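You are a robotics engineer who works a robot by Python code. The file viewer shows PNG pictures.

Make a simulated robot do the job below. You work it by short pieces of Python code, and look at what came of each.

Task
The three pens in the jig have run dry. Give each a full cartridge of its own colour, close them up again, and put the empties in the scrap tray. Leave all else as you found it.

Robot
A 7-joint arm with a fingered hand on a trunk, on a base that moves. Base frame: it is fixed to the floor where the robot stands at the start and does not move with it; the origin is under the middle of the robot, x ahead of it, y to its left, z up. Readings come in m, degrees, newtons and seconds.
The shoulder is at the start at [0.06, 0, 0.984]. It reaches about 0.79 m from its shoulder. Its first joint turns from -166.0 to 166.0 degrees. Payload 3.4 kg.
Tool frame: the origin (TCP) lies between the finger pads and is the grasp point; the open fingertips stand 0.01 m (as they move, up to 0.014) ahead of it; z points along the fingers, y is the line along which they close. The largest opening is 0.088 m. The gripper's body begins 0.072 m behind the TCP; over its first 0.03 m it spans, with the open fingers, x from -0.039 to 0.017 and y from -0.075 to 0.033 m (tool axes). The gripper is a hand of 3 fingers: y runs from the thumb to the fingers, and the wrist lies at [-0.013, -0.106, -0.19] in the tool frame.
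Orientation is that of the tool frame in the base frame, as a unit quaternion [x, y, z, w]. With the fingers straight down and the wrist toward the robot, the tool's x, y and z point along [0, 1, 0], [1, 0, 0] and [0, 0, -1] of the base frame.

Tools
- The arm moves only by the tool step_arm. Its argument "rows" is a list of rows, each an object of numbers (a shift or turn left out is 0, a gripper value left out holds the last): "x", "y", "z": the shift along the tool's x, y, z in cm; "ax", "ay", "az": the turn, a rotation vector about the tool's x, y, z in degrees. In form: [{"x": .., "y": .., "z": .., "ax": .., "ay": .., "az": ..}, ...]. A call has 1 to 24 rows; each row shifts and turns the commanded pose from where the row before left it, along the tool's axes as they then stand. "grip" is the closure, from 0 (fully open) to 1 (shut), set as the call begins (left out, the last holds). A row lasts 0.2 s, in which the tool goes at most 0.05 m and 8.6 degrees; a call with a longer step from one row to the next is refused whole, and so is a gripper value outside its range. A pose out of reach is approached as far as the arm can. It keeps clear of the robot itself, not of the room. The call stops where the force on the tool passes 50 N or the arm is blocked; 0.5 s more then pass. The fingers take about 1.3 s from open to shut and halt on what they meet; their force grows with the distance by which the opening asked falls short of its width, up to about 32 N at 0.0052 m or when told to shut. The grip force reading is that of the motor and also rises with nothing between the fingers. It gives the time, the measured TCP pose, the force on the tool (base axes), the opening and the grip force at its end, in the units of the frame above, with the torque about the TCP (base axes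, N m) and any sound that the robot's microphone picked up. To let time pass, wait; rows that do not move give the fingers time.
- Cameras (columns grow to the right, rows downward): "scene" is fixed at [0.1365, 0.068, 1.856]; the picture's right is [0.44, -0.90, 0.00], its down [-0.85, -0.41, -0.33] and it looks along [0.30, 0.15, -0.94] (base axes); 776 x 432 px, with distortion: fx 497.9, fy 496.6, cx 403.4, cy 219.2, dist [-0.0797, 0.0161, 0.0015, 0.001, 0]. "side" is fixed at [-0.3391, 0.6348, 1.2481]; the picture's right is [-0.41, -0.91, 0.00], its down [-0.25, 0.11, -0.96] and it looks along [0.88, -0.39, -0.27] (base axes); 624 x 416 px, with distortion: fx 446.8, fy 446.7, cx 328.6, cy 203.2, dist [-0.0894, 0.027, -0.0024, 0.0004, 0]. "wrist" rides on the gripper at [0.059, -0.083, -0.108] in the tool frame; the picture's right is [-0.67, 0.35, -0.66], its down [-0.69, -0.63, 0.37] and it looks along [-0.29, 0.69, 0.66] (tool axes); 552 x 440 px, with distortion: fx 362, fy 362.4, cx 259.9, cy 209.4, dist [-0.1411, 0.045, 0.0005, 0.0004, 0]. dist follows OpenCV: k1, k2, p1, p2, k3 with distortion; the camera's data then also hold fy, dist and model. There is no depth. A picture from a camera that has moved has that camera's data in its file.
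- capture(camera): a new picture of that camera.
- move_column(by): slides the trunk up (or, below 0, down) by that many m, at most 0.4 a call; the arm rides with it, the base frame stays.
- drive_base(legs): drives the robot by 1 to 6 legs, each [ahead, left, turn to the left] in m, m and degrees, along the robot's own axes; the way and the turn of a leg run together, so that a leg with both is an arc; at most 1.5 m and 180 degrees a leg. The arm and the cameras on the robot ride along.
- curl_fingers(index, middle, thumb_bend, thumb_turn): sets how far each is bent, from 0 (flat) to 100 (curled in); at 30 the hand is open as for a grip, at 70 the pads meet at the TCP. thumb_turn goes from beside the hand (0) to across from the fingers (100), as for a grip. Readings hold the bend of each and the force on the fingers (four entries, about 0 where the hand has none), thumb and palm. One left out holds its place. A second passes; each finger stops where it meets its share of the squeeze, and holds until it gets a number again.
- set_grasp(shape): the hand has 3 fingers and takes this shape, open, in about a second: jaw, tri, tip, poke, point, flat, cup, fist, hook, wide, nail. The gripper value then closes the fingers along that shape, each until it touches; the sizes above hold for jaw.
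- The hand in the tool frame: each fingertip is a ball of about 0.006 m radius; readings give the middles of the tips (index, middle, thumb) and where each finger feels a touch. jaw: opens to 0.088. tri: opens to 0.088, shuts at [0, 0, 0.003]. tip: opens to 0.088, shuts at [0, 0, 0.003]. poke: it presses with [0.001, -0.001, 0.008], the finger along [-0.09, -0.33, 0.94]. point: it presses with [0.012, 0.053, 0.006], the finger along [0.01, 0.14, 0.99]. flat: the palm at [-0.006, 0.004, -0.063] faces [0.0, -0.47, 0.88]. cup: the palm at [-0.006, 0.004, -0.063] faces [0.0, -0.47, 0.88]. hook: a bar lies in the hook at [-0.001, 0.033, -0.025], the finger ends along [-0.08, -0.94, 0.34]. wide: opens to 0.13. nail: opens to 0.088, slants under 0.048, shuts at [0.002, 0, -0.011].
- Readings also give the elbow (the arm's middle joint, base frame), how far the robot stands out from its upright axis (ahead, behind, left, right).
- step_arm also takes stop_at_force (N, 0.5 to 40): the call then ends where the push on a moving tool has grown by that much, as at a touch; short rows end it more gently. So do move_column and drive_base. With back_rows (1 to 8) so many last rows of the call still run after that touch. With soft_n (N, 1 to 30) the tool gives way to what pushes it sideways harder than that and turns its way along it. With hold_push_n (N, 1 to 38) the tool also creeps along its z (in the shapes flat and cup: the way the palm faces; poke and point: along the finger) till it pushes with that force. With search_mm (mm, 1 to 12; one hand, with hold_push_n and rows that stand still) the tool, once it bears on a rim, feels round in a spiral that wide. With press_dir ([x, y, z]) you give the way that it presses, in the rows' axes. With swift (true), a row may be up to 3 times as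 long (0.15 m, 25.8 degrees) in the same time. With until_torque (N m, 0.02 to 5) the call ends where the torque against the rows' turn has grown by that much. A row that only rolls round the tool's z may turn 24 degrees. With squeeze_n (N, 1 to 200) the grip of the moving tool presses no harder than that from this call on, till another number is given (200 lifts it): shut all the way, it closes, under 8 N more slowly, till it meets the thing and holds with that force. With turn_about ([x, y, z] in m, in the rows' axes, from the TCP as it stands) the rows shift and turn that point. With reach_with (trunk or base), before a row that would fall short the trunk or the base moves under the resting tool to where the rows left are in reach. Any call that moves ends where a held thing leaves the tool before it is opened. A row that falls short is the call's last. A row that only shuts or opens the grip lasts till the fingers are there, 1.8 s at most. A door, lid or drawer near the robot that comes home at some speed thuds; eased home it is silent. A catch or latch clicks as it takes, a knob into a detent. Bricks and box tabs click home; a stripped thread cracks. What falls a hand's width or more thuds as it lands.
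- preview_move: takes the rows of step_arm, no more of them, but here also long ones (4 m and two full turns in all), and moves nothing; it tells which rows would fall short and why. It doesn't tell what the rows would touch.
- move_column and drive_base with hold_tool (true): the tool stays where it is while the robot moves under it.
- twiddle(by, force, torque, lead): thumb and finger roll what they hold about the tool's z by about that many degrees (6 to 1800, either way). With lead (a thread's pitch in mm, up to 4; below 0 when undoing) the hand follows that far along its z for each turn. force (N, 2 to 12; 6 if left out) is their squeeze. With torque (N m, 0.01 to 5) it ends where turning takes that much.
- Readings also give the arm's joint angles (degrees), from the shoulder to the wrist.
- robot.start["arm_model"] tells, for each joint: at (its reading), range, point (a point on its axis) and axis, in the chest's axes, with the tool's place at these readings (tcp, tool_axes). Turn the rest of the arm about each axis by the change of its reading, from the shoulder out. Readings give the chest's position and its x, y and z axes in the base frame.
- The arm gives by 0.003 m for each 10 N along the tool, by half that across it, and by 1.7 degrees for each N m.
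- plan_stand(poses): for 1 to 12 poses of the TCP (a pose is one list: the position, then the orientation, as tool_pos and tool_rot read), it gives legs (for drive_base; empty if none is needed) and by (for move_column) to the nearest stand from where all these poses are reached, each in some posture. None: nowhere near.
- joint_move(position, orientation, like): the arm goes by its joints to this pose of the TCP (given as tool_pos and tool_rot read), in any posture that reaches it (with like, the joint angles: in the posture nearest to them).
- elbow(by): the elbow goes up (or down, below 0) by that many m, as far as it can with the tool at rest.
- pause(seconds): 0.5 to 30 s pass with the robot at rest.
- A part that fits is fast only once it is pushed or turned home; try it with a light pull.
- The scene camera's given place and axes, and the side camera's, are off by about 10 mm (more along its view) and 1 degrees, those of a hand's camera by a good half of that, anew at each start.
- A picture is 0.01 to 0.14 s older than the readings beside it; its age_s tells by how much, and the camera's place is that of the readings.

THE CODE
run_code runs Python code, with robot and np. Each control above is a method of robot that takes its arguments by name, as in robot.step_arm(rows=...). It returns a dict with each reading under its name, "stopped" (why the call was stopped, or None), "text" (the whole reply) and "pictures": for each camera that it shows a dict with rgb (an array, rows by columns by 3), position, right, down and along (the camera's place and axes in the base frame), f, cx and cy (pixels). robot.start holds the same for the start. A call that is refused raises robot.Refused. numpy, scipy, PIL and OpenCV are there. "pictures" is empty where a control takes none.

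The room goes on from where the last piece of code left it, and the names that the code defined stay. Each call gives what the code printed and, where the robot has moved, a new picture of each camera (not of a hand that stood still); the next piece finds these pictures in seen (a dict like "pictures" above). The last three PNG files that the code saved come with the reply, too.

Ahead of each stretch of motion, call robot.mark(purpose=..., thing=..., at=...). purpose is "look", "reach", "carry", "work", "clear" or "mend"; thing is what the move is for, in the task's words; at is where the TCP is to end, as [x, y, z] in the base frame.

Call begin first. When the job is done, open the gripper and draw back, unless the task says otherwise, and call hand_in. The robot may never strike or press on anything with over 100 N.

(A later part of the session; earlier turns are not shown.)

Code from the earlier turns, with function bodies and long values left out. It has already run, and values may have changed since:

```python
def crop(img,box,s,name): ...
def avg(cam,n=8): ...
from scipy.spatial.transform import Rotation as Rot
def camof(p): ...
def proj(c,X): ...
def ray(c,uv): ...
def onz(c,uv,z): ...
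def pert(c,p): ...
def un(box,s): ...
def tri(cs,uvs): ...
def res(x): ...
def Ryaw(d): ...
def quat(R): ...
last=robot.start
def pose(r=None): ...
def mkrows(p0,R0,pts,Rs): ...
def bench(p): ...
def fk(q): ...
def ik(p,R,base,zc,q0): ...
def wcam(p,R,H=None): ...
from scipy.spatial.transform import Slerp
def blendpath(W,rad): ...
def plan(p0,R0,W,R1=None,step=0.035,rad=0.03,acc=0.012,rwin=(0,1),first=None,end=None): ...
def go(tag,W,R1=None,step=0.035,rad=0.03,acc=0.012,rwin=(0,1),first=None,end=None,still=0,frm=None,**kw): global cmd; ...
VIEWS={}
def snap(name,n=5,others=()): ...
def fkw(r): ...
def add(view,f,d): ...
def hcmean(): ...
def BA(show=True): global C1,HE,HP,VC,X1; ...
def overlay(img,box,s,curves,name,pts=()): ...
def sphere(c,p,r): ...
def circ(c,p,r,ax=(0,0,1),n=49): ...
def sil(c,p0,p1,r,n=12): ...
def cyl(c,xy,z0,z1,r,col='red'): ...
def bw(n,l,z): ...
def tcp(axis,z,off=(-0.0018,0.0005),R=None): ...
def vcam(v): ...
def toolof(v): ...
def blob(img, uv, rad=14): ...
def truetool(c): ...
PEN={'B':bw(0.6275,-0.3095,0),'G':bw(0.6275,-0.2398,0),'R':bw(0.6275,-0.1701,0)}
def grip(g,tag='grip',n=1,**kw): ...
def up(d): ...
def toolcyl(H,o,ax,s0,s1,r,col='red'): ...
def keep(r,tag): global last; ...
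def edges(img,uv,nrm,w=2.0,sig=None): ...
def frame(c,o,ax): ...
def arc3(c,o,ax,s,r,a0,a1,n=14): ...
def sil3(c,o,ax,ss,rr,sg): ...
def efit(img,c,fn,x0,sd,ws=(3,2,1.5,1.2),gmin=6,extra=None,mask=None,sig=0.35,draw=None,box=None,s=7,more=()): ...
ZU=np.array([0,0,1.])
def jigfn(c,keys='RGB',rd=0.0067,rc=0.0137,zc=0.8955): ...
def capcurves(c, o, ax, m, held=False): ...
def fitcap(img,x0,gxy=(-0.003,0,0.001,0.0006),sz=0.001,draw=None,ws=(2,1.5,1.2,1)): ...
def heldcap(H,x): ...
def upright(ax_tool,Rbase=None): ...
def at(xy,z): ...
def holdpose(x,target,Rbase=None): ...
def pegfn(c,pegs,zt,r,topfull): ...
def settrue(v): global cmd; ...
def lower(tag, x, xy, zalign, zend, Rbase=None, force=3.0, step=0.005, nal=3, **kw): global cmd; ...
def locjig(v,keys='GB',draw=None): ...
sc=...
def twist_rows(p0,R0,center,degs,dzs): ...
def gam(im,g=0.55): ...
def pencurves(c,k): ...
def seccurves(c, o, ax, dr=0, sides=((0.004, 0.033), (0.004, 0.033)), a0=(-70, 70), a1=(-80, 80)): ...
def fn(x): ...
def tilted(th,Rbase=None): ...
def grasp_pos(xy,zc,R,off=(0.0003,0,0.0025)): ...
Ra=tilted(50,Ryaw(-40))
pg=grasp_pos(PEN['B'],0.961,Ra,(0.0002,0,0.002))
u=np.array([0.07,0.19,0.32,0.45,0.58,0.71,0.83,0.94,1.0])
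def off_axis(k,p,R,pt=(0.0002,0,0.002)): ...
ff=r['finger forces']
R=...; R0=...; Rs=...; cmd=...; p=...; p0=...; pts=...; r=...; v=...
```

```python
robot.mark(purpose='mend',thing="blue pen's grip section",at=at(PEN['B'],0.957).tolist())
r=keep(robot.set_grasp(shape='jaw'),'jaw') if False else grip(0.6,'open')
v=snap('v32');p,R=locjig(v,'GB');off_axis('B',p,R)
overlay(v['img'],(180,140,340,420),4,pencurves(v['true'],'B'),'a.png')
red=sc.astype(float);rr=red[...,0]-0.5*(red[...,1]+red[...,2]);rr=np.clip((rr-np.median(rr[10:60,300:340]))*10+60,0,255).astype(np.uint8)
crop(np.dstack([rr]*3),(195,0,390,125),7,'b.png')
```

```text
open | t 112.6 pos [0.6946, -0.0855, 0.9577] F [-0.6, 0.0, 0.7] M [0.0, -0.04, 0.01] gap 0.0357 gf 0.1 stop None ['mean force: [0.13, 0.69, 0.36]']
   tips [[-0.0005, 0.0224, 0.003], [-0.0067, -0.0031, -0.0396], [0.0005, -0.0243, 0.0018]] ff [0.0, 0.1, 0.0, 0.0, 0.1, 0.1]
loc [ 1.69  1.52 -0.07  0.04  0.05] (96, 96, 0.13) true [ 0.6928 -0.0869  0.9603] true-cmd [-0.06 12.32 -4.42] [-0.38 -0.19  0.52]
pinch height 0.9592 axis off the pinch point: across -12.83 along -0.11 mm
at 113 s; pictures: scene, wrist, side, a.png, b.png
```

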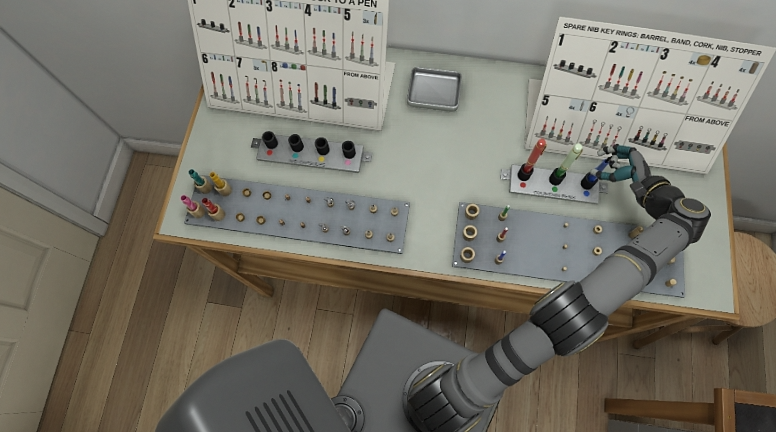

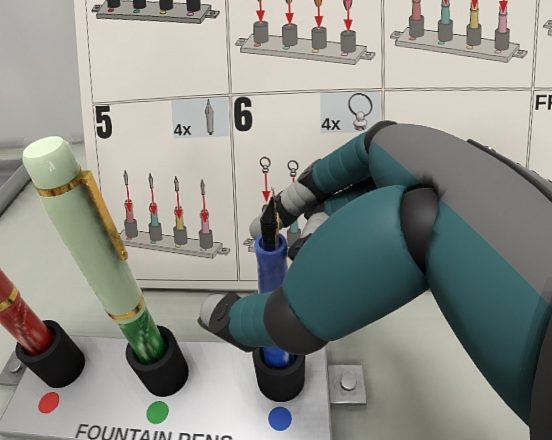

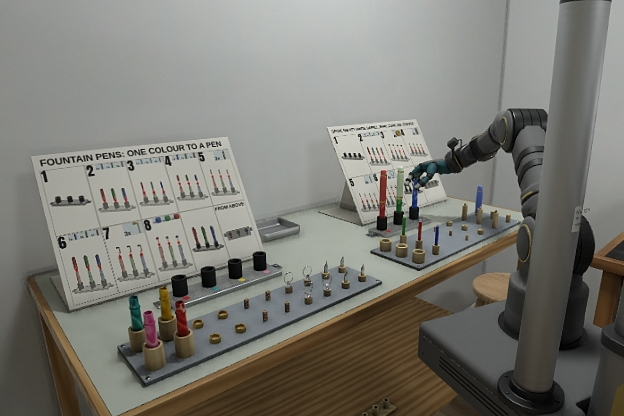

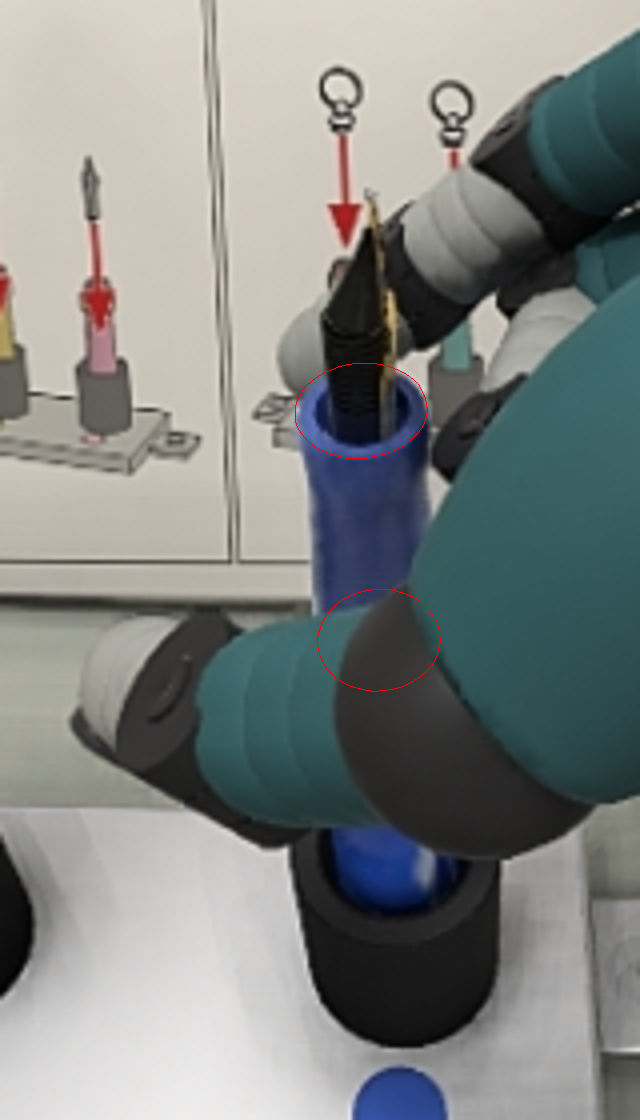

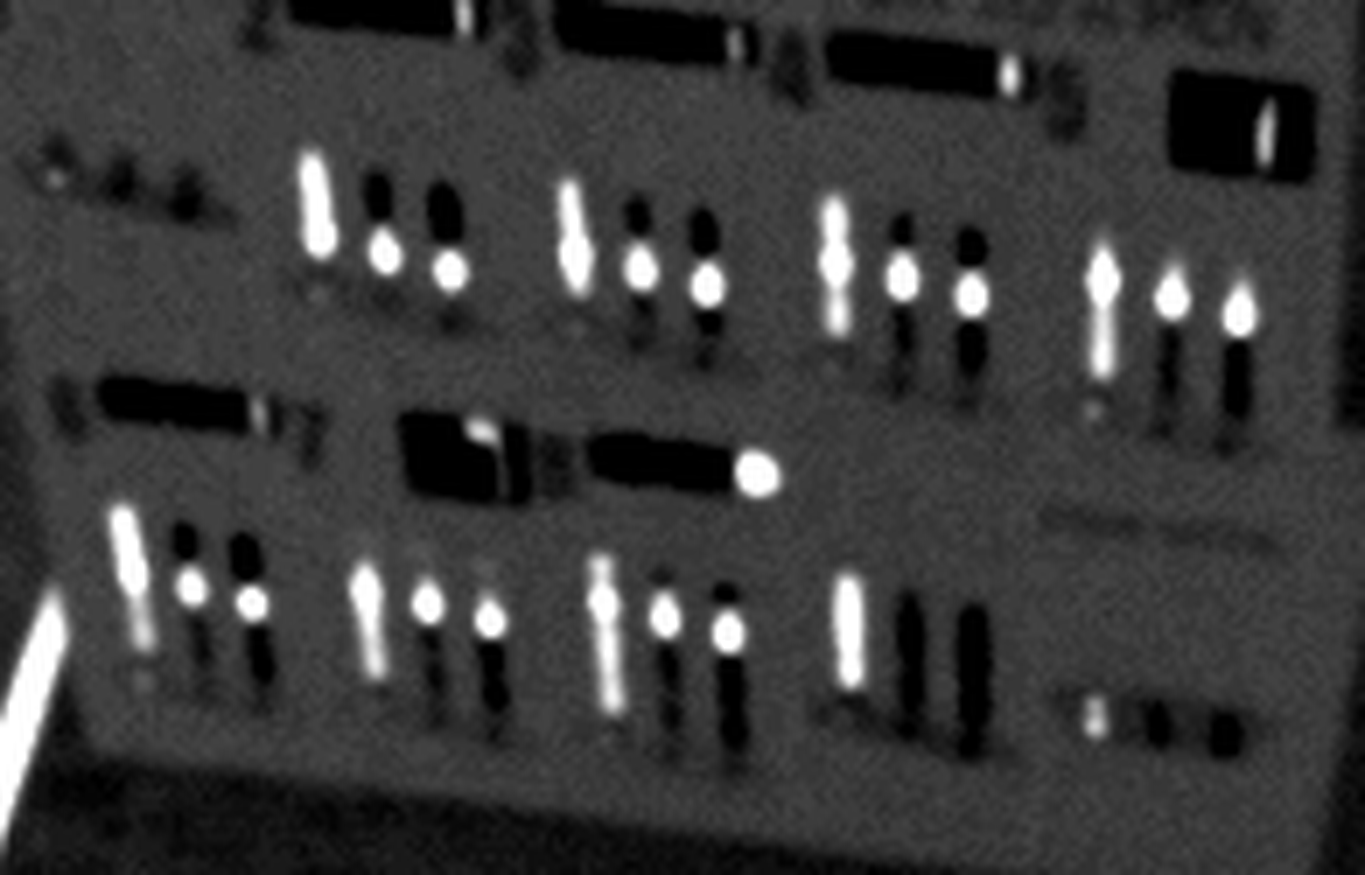

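```python
cmd=[truetool(VIEWS['v32']['true'])[0],cmd[1]]
JP=(-0.0008,0,0.002)
Ra=tilted(45,Ryaw(-22));pg=grasp_pos(PEN['B'],0.955,Ra,JP)
robot.mark(purpose='reach',thing="blue pen's grip section",at=pg.tolist())
r=go('repose',[pg],Ra,step=0.005,acc=0.003)
r=keep(robot.set_grasp(shape='jaw'),'jaw');print(r['fingertips'],r['finger forces'])
v=snap('v33');p,R=locjig(v,'GB');off_axis('B',p,R,JP)
```

```text
repose | t 113.9 pos [0.6933, -0.1095, 0.9609] F [-0.5, 0.7, 0.6] M [-0.01, -0.01, -0.02] gap 0.0362 gf 0.0 stop None []
   rows 4 err mm [  0.8 -10.7   3.9] rot err [ 0.11  0.16 -0.16] q [24.8, 28.3, -3.1, 88.7, 69.1, 42.7, -34.8]
jaw | t 114.8 pos [0.6933, -0.1094, 0.9608] F [-0.2, -0.2, 0.2] M [-0.01, 0.0, 0.03] gap 0.0801 gf 0.0 stop None []
[[0.005, 0.0497, 0.0031], [-0.0095, 0.0451, 0.0046], [-0.0006, -0.0503, 0.0009]] [0.0, 0.0, 0.1, 0.0, 0.0, 0.0]
loc [-0.38  0.35 -2.1   0.    0.03] (64, 96, 0.11) true [ 0.6927 -0.1104  0.9615] true-cmd [  0.28 -11.6    4.51] [ 0.07 -0.01  0.04]
pinch height 0.9595 axis off the pinch point: across 10.65 along -4.59 mm
at 115 s; pictures: scene, wrist, side
```

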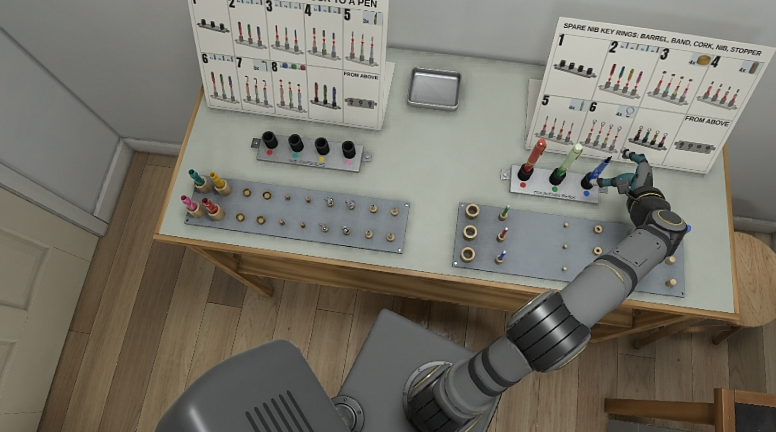

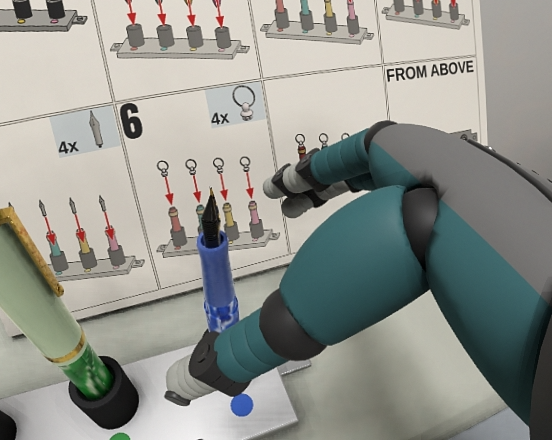

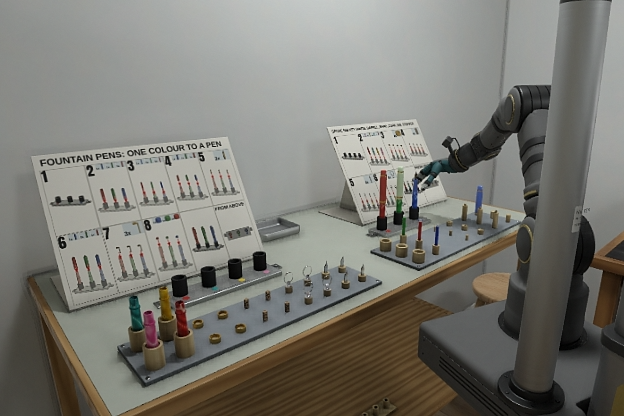

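```python
cmd=[cmd[0]+np.array([0.06,-12.32,4.42])/1000+np.array([0.0002,0.0003,-0.0002]),cmd[1]]
r=go('in',[pg+[0,0.0008,0]],Ra,step=0.005,acc=0.003,grip=0.72,still=1)
cmd[0]=pg.copy()
v=snap('v34');p,R=locjig(v,'GB');off_axis('B',p,R,JP);print(r['fingertips'])
```

```text
in | t 116.5 pos [0.6927, -0.0968, 0.9564] F [-0.3, 0.6, -0.4] M [0.02, 0.01, 0.01] gap 0.0271 gf 3.1 stop None []
   rows 5 err mm [ 0.2  1.2 -0.6] rot err [ 0.09  0.1  -0.02] q [24.0, 27.4, -2.2, 90.8, 70.1, 40.8, -35.7]
loc [ 0.95  0.53 -0.97  0.04  0.03] (80, 96, 0.09) true [ 0.6922 -0.0977  0.9575] true-cmd [-0.25  1.07  0.48] [ 0.   -0.01 -0.1 ]
pinch height 0.9555 axis off the pinch point: across -0.90 along 0.63 mm
[[0.0051, 0.0173, 0.0028], [-0.0087, 0.0187, 0.0033], [-0.0006, -0.019, 0.0023]]
at 117 s; pictures: scene, wrist, side
```

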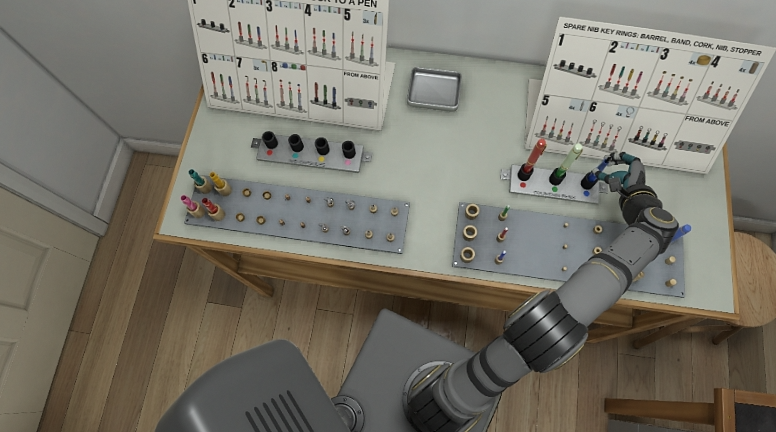

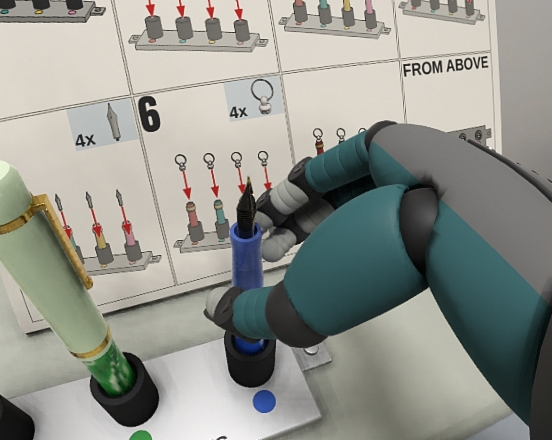

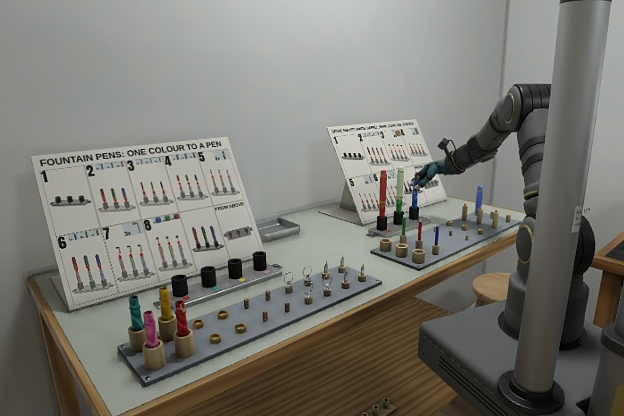

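```python
settrue(VIEWS['v34']);p0,R0=cmd
h=np.cross(ZU,R0[:,1]);p1=p0-h*0.0015+R0[:,1]*0.0005
r=keep(robot.step_arm(rows=mkrows(p0,R0,[p1],[R0])+[dict(x=0)]*6,grip=1,squeeze_n=30),'grip');cmd=[p1,R0]
print(r['fingertips'],r['finger forces'],r.get('touch'),r['bend'])
v=snap('v35');p,R=locjig(v,'GB');off_axis('B',p,R,JP);print('h',h)
crop(gam(v['img'],.7),(180,150,340,410),5,'a.png')
```

```text
grip | t 118.1 pos [0.6936, -0.0987, 0.9556] F [-0.2, -1.1, 0.1] M [-0.03, -0.02, 0.02] gap 0.0123 gf 20.9 stop None ['mean force: [0.46, -0.25, 0.07]']
[[0.004, 0.0087, 0.0017], [-0.0089, 0.0091, 0.0035], [0.0, -0.0085, 0.0007]] [8.8, 6.6, 0.1, 0.1, 15.0, 0.0] [[0.0038, 0.0069, 0.0004], [-0.0067, 0.0057, 0.007], [0.0012, -0.006, 0.0003]] [70.0, 68.0, 63.0, 100.0]
loc [ 0.47  2.53 -0.68  0.01  0.03] (82, 96, 0.06) true [ 0.6917 -0.0994  0.9572] true-cmd [-0.39 -0.04 -0.26] [ 0.06 -0.03  0.  ]
pinch height 0.9552 axis off the pinch point: across 0.78 along 0.48 mm
h [ 0.3746  0.9272 -0.    ]
at 118 s; pictures: scene, wrist, side, a.png
```

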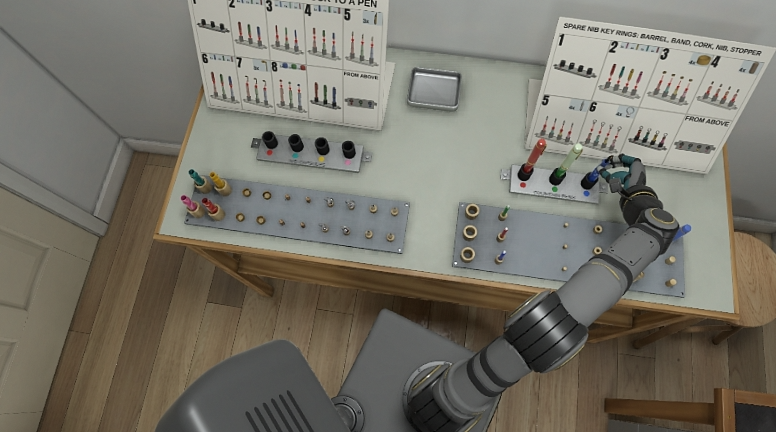

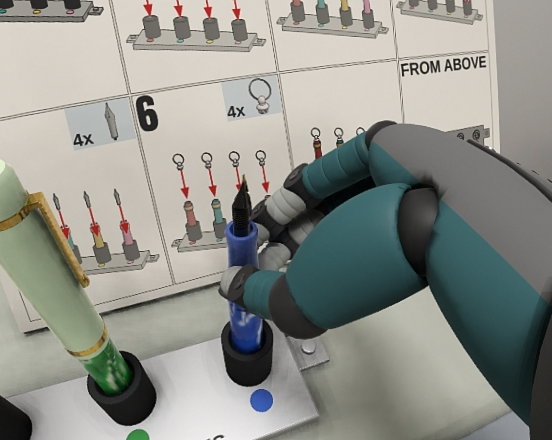

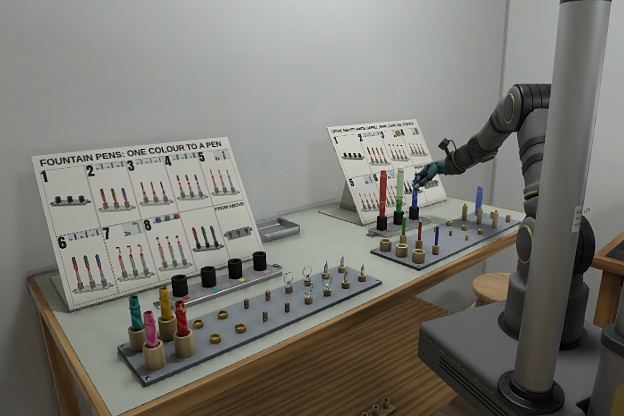

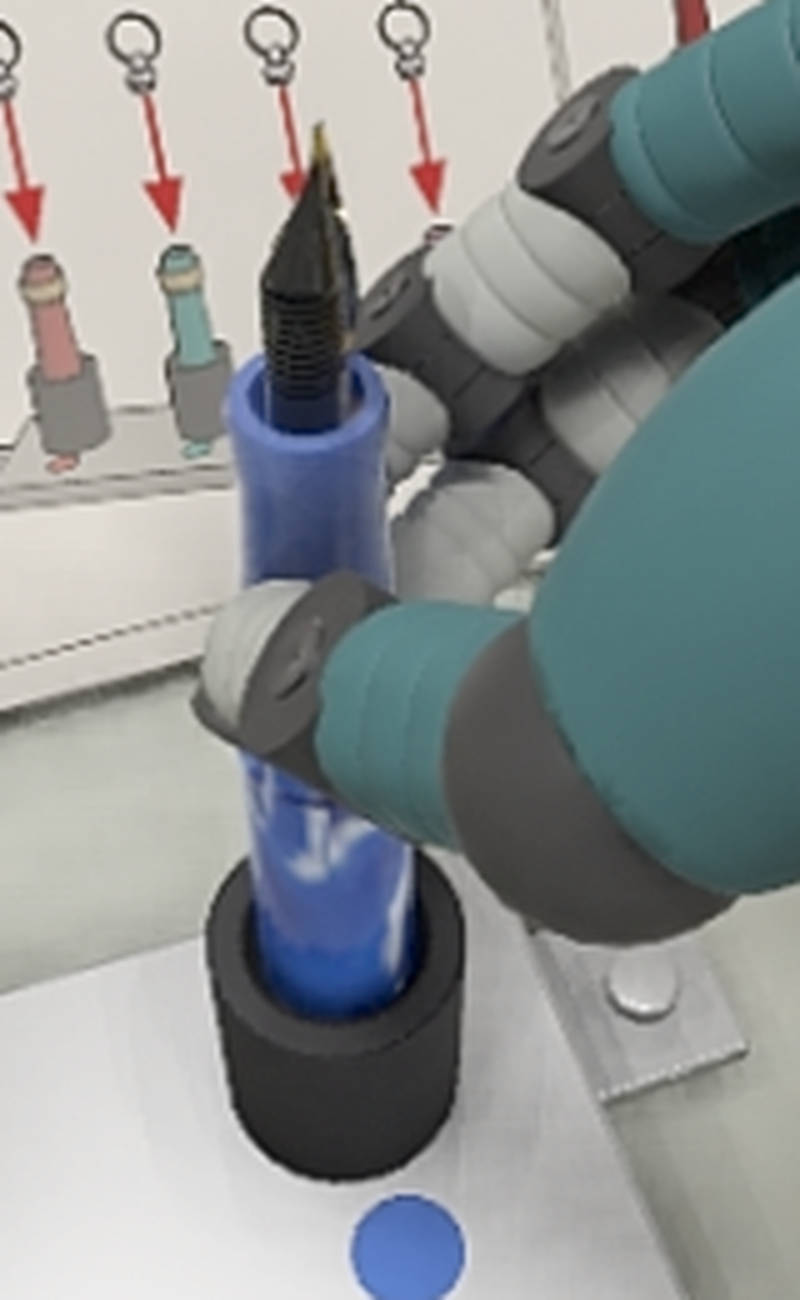

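```python
robot.mark(purpose='work',thing="blue pen's grip section",at=cmd[0].tolist())
p0,R0=cmd;degs=np.array([0,2,6,11,16,20])
pts,Rs=twist_rows(p0,R0,at(PEN['B'],p0[2])-h*0.0002,degs,np.zeros(6))
r=keep(robot.step_arm(rows=mkrows(p0,R0,pts,Rs)),'twist');cmd=[pts[-1],Rs[-1]]
print(r['fingertips'],r['finger forces'],r.get('touch'),r['bend'])
v=snap('v36');p,R=locjig(v,'GB');off_axis('B',p,R,JP)
crop(np.hstack([gam(VIEWS[k]['img'][160:400,190:320],.7) for k in('v35','v36')]),(0,0,260,240),5,'a.png')
```

```text
twist | t 119.8 pos [0.6939, -0.0997, 0.9571] F [1.9, -2.2, 2.1] M [-0.06, -0.08, -0.04] gap 0.0117 gf 30.2 stop None []
[[0.0045, 0.0088, 0.0019], [-0.0089, 0.008, 0.0027], [0.001, -0.0096, 0.0017]] [11.0, 10.1, 0.0, 0.0, 18.1, 0.1] [[0.0034, 0.0067, 0.0013], [-0.0058, 0.0062, 0.0082], [0.0023, -0.0068, 0.0024]] [70.0, 69.0, 63.0, 100.0]
loc [0.09 0.91 0.14 0.05 0.01] (96, 96, 0.07) true [ 0.693  -0.1009  0.9572] true-cmd [ 0.48 -1.45 -0.3 ] [-0.05 -0.24 -0.29]
pinch height 0.9552 axis off the pinch point: across 2.02 along -0.36 mm
at 120 s; pictures: scene, wrist, side, a.png
```

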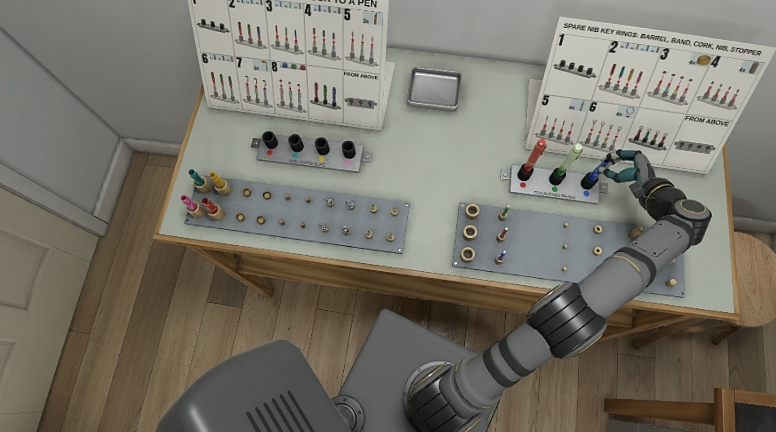

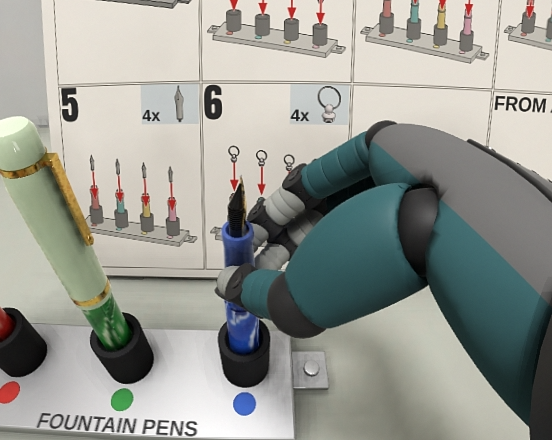

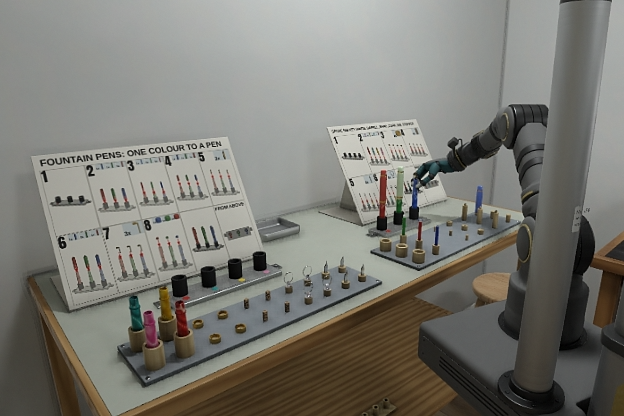

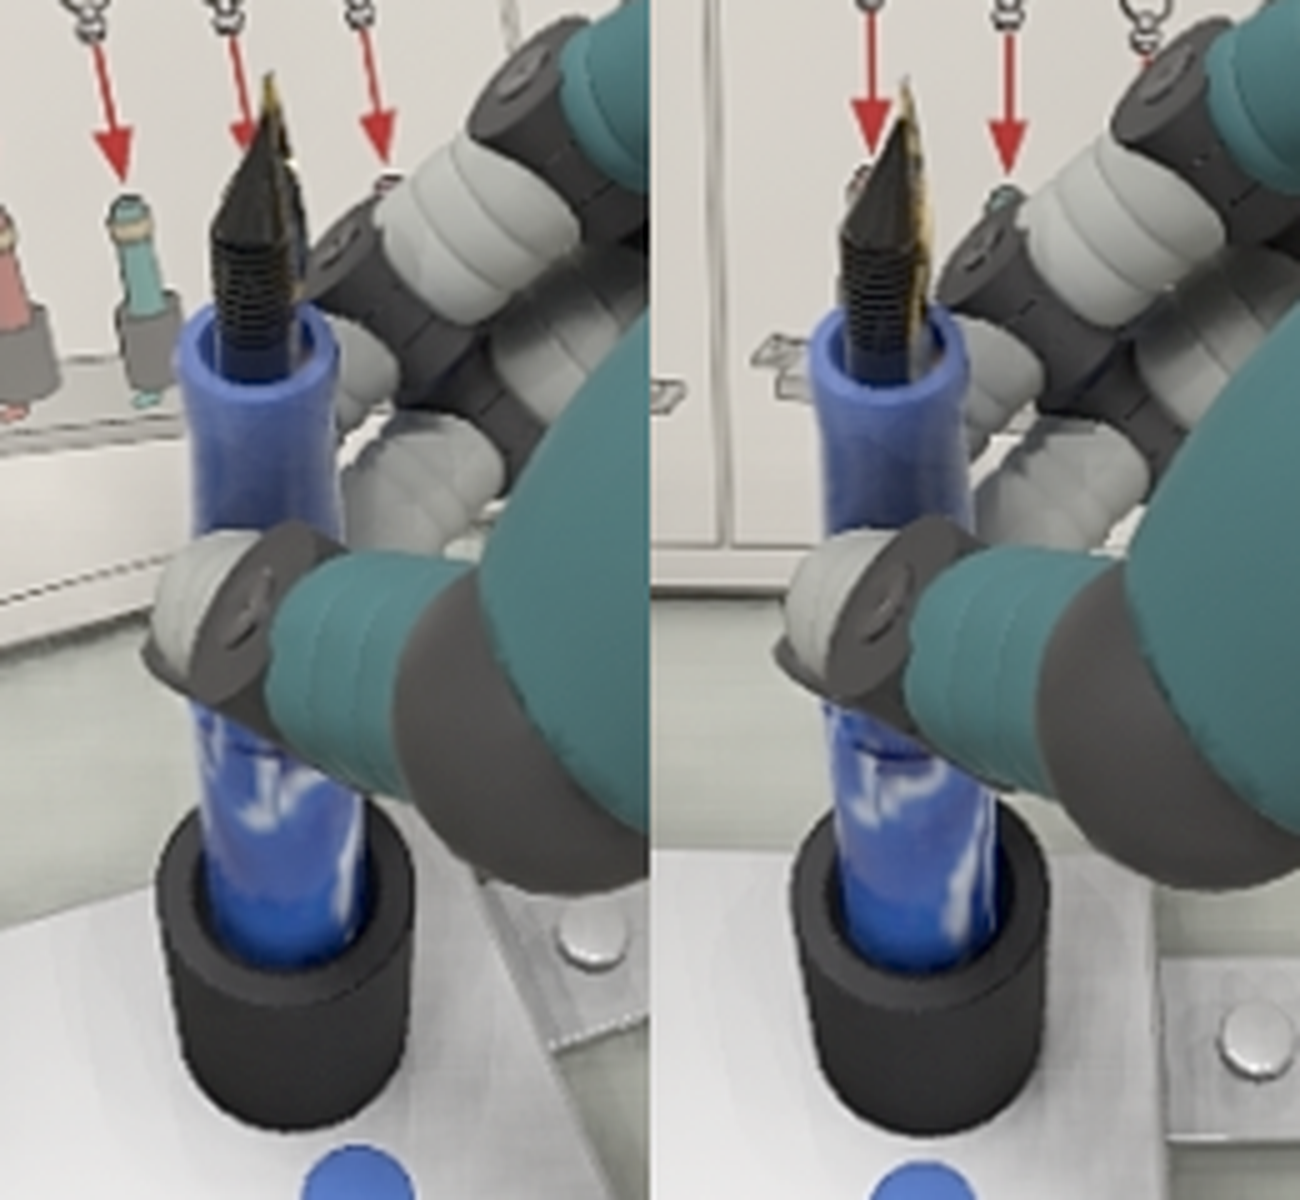

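```python
for i in range(4):
    r=keep(robot.pause(seconds=0.5),'pause');print('   ',r['finger forces'],r['fingertips'])
```

```text
pause | t 120.3 pos [0.6936, -0.0987, 0.9572] F [1.3, -0.7, 2.6] M [-0.02, -0.08, -0.03] gap 0.0097 gf 30.2 stop None ['mean force: [1.02, -0.39, 2.4]']
    [13.5, 9.8, 0.0, 0.0, 22.5, 0.0] [[0.0031, 0.0088, 0.0018], [-0.0122, 0.007, 0.0025], [0.0006, -0.0086, 0.0019]]
pause | t 120.8 pos [0.6936, -0.0987, 0.9572] F [0.1, -0.4, 2.9] M [-0.03, -0.09, -0.05] gap 0.0096 gf 30.1 stop None ['mean force: [0.62, -0.49, 2.39]']
    [13.6, 9.7, 0.0, 0.0, 22.5, 0.0] [[0.0031, 0.0088, 0.0018], [-0.0122, 0.007, 0.0025], [0.0006, -0.0086, 0.0019]]
pause | t 121.3 pos [0.6935, -0.0992, 0.9567] F [0.7, -1.2, 2.1] M [-0.08, -0.07, -0.04] gap 0.0096 gf 30.0 stop None ['mean force: [0.17, -0.5, 2.44]']
    [14.1, 11.0, 0.1, 0.1, 21.8, 0.0] [[0.0031, 0.0088, 0.0018], [-0.0122, 0.007, 0.0025], [0.0006, -0.0086, 0.0019]]
pause | t 121.8 pos [0.6935, -0.0992, 0.9567] F [1.0, -1.0, 2.1] M [-0.04, -0.09, -0.06] gap 0.0096 gf 30.1 stop None ['mean force: [0.54, -0.77, 1.97]']
    [14.0, 11.1, 0.0, 0.0, 21.9, 0.1] [[0.0031, 0.0088, 0.0018], [-0.0122, 0.007, 0.0025], [0.0006, -0.0086, 0.0019]]
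at 122 s; pictures: scene, wrist, side
```

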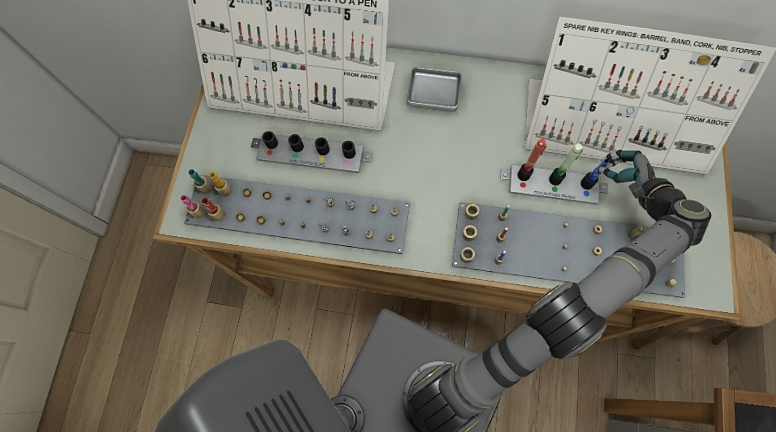

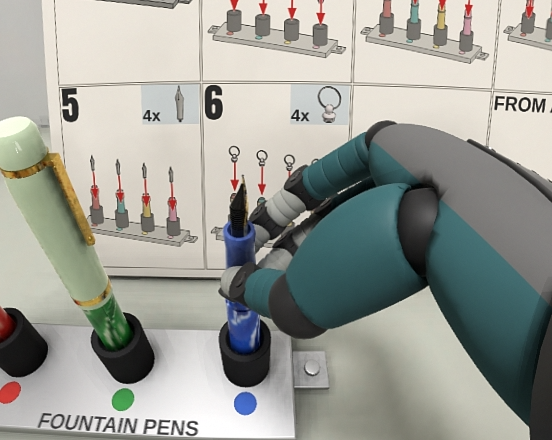

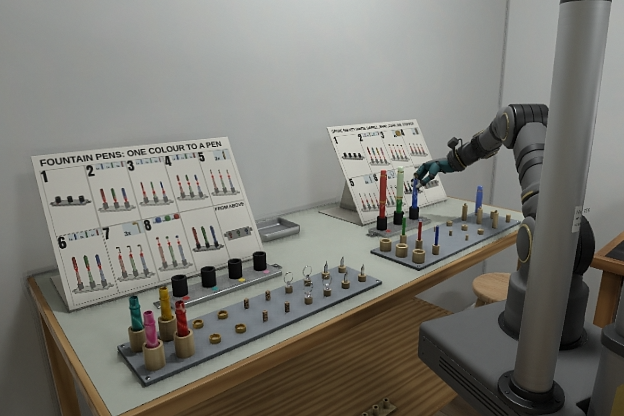

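```python
def heard(r): return [l for l in r['text'].split('\n') if l.startswith('heard')]
z0=cmd[0][2]
r=go('pull1',[up(0.010)],step=0.002,acc=0.002,still=2);print('   ',r['finger forces'],r['fingertips'])
for i in range(4):
    if heard(r) or r['stopped'] or r['wrist_force'][2]<-20 or min(r['finger forces'][0],r['finger forces'][4])<5: break
    r=go('pull+',[up(0.0015)],step=0.00075,acc=0.00075,still=2);print('   ',r['finger forces'],r['fingertips'])
v=snap('v37',others=('side',));p,R=locjig(v,'GB');off_axis('B',p,R,JP);print(cmd[0][2]-z0)
overlay(gam(v['img'],.7),(180,150,340,410),5,pencurves(v['true'],'B'),'a.png')
```

```text
pull1 | t 124.1 pos [0.6978, -0.1041, 0.9642] F [7.8, -4.5, -4.1] M [-0.04, -0.01, -0.04] gap 0.0009 gf 30.5 stop stopped in row 8: the held thing left the tool; the commanded pose is now the measured one ['mean force: [10.96, -8.24, -4.42]']
   rows 8 err mm [ 5.3 -4.6 -3.3] rot err [-0.36  0.18 -0.74] q [27.6, 40.7, -2.0, 67.9, 61.2, 63.2, -36.1]
    [0.0, 0.0, 0.1, 0.1, 0.0, 0.0] [[0.0052, 0.0043, 0.0023], [-0.009, 0.0005, 0.0033], [-0.0008, 0.0067, -0.0039]]
loc [1.02 1.35 0.56 0.02 0.01] (96, 96, 0.06) true [ 0.6965 -0.1044  0.9656] true-cmd [-1.29 -0.3   1.42] [ 0.07 -0.15  0.13]
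pinch height 0.9636 axis off the pinch point: across 5.36 along -4.02 mm
0.0067394964832969695
at 124 s; pictures: scene, wrist, side, a.png
```

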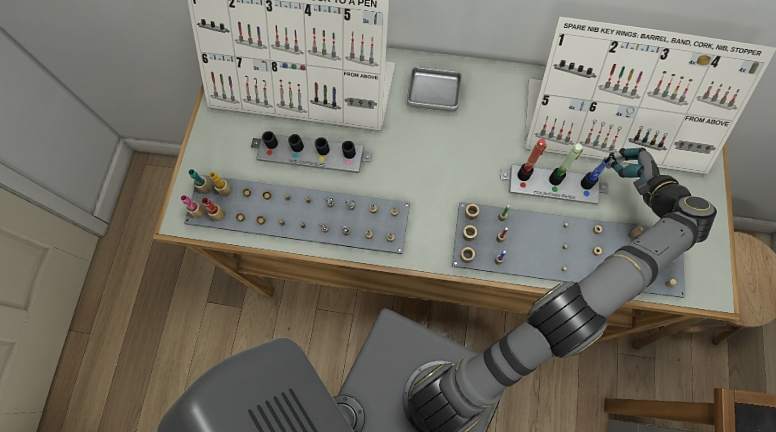

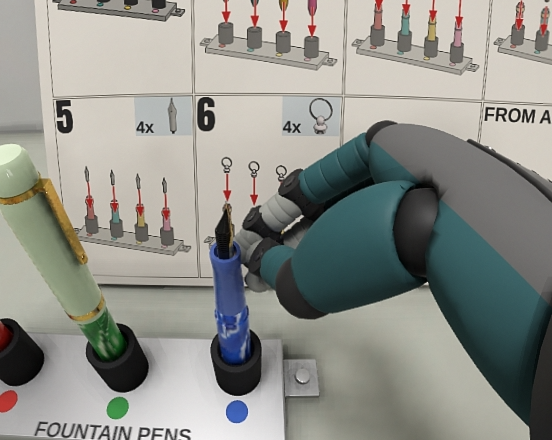

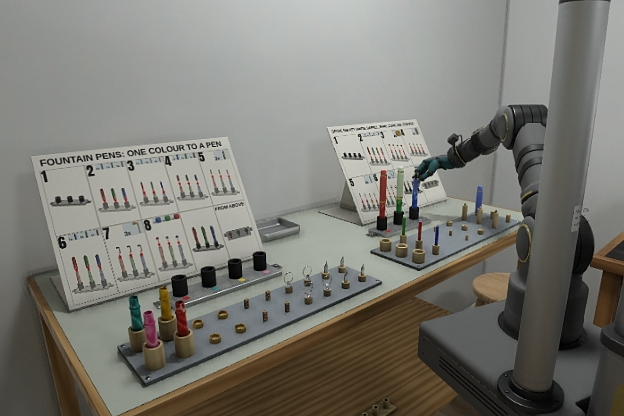

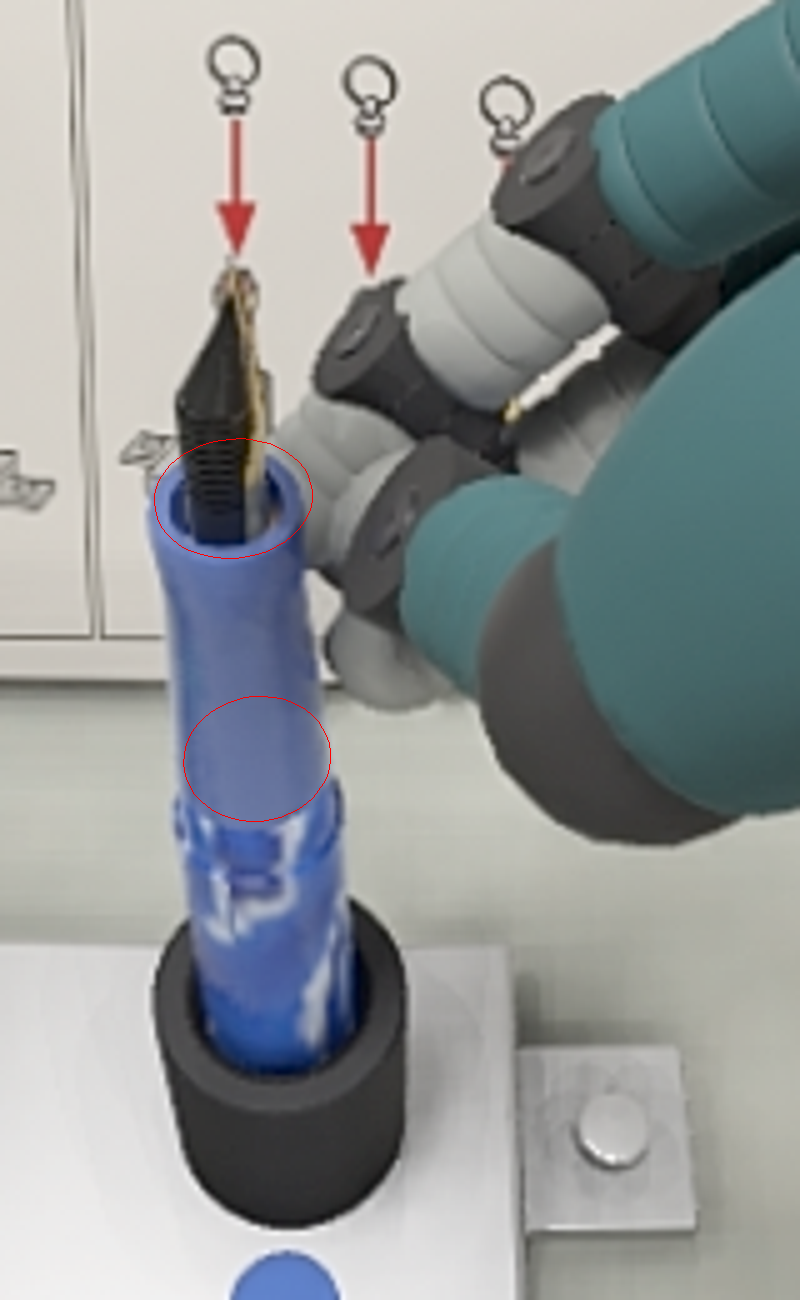

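```python
robot.mark(purpose='mend',thing="blue pen's grip section",at=cmd[0].tolist())
r=grip(0.6,'open')
v=snap('v38');p,R=locjig(v,'GB');off_axis('B',p,R,JP)
a=np.hstack([VIEWS['v29']['img'][90:140,180:220],VIEWS['v31']['img'][88:138,335:375],VIEWS['v24']['img'][74:124,410:450],VIEWS['v26']['img'][76:126,418:458]])
crop(a,(0,0,160,50),9,'a.png')
crop(VIEWS['v29']['img'],(30,0,330,110),5,'b.png')
crop(VIEWS['v7']['img'],(420,0,552,120),8,'c.png')
```

```text
open | t 126.5 pos [0.6974, -0.1033, 0.9648] F [0.9, -0.2, -0.4] M [-0.02, 0.03, 0.03] gap 0.0365 gf 0.0 stop None ['mean force: [3.4, -2.06, -0.17]']
   tips [[0.0056, 0.0243, 0.0032], [-0.01, 0.0231, 0.0028], [0.0006, -0.025, 0.0036]] ff [0.1, 0.1, 0.1, 0.0, 0.0, 0.0]
loc [ 0.17  0.96 -0.72  0.02  0.01] (96, 96, 0.08) true [ 0.696  -0.1045  0.9653] true-cmd [-1.8  -0.37  1.08] [ 0.05 -0.    0.05]
pinch height 0.9633 axis off the pinch point: across 5.44 along -3.52 mm
at 126 s; pictures: scene, wrist, side, a.png, b.png, c.png
```

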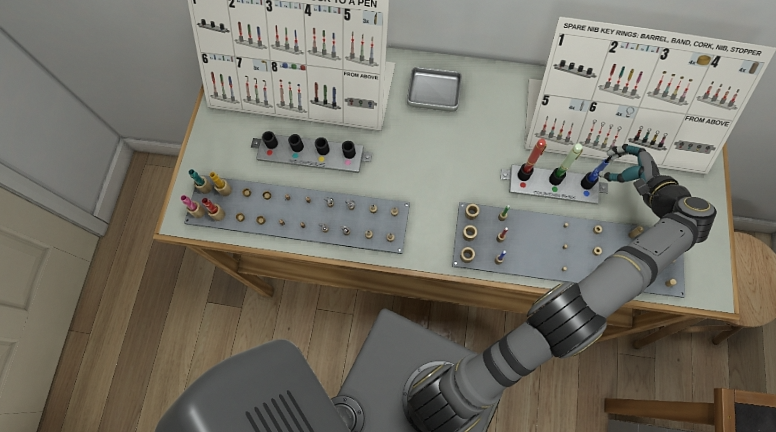

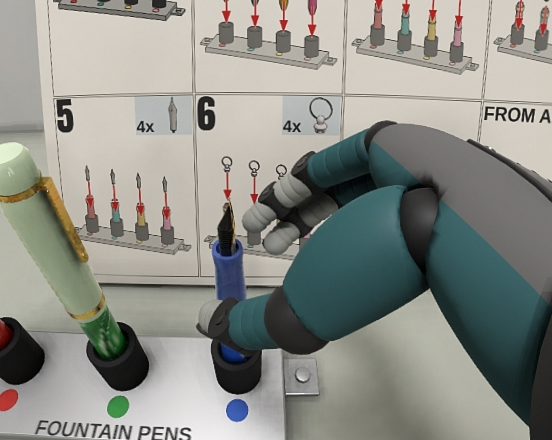

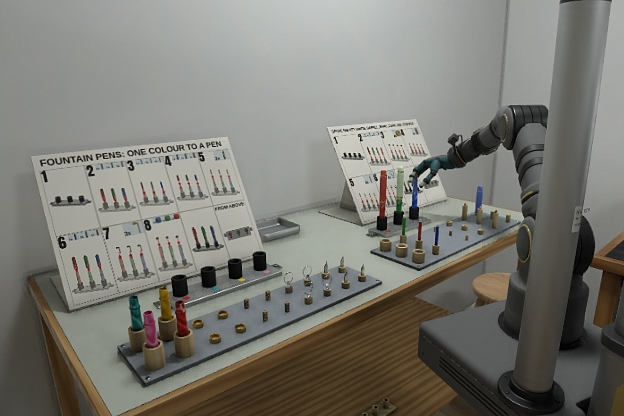

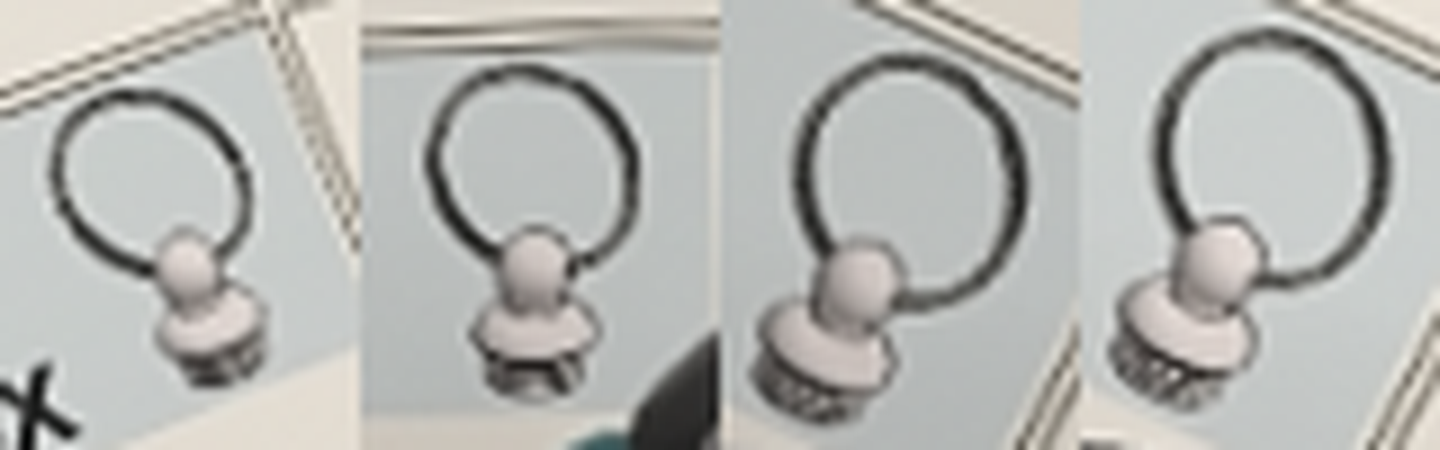

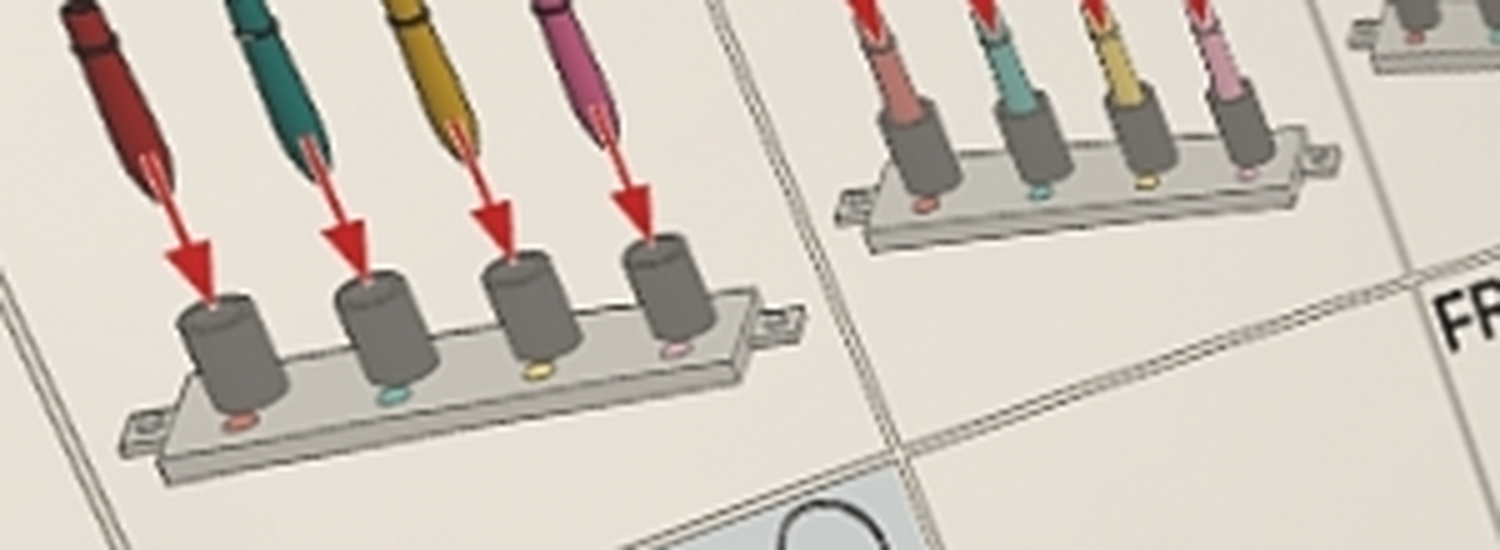

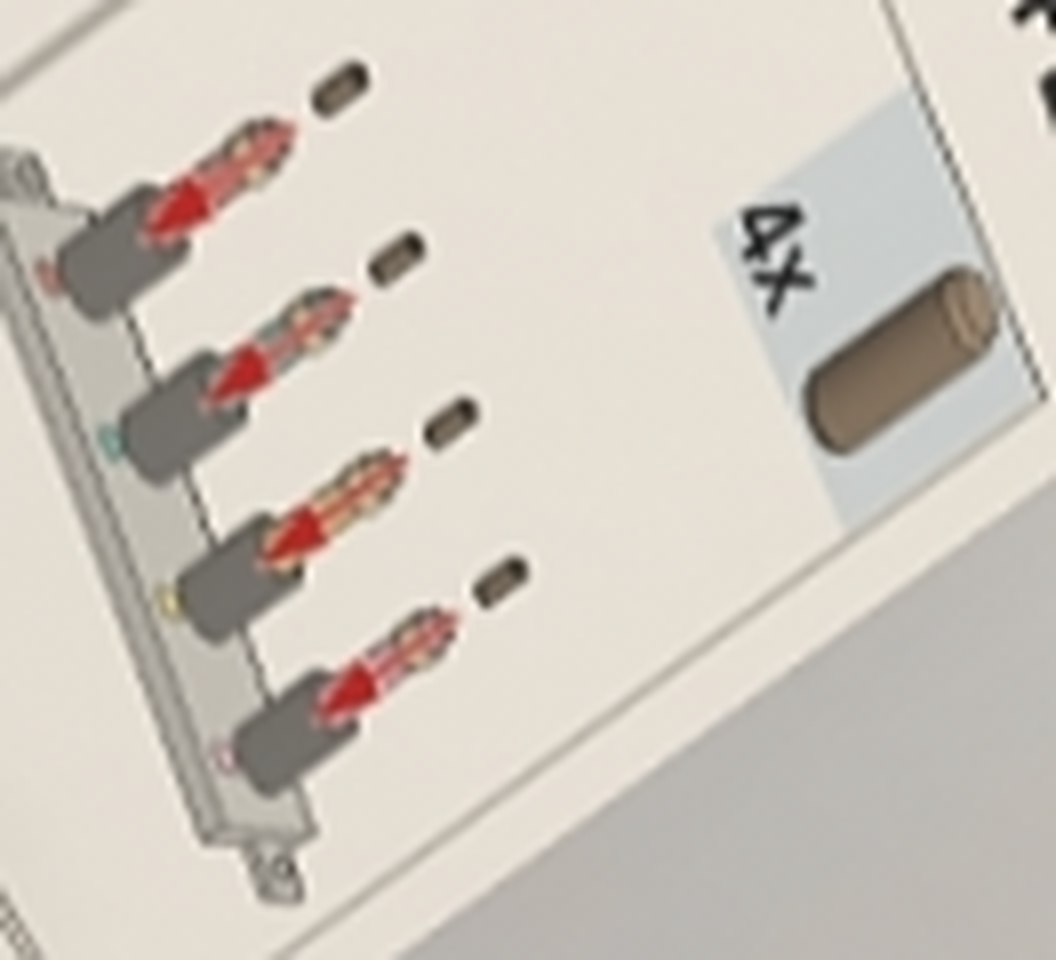

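```python
cmd=[truetool(VIEWS['v38']['true'])[0],pose()[1]]
JP=(0.003,0,0.002)
Ra=Ryaw(15);pg=grasp_pos(PEN['B'],0.951,Ra,JP)
robot.mark(purpose='reach',thing="blue pen's grip section",at=pg.tolist())
r=go('repose',[pg],Ra,step=0.004,acc=0.002,grip=0.68)
v=snap('v39');p,R=locjig(v,'GB');off_axis('B',p,R,JP);print(r['fingertips'],r['finger forces'])
```

```text
repose | t 128.3 pos [0.6924, -0.0973, 0.9543] F [0.8, -0.1, -0.3] M [-0.02, -0.01, 0.0] gap 0.0286 gf 0.0 stop None []
   rows 7 err mm [-1.2  3.6  1.3] rot err [ 0.2  -0.3   0.53] q [11.1, 30.4, -9.0, 74.9, 33.6, 46.9, -50.1]
loc [0.61 0.84 0.71 0.03 0.02] (93, 96, 0.09) true [ 0.6916 -0.0991  0.955 ] true-cmd [-1.97  1.85  1.98] [ 0.07 -0.5   0.52]
pinch height 0.953 axis off the pinch point: across -2.31 along 1.42 mm
[[0.0049, 0.0207, 0.0037], [-0.0099, 0.0202, 0.0026], [-0.0002, -0.0209, 0.0023]] [0.0, 0.0, 0.1, 0.1, 0.1, 0.1]
at 128 s; pictures: scene, wrist, side
```

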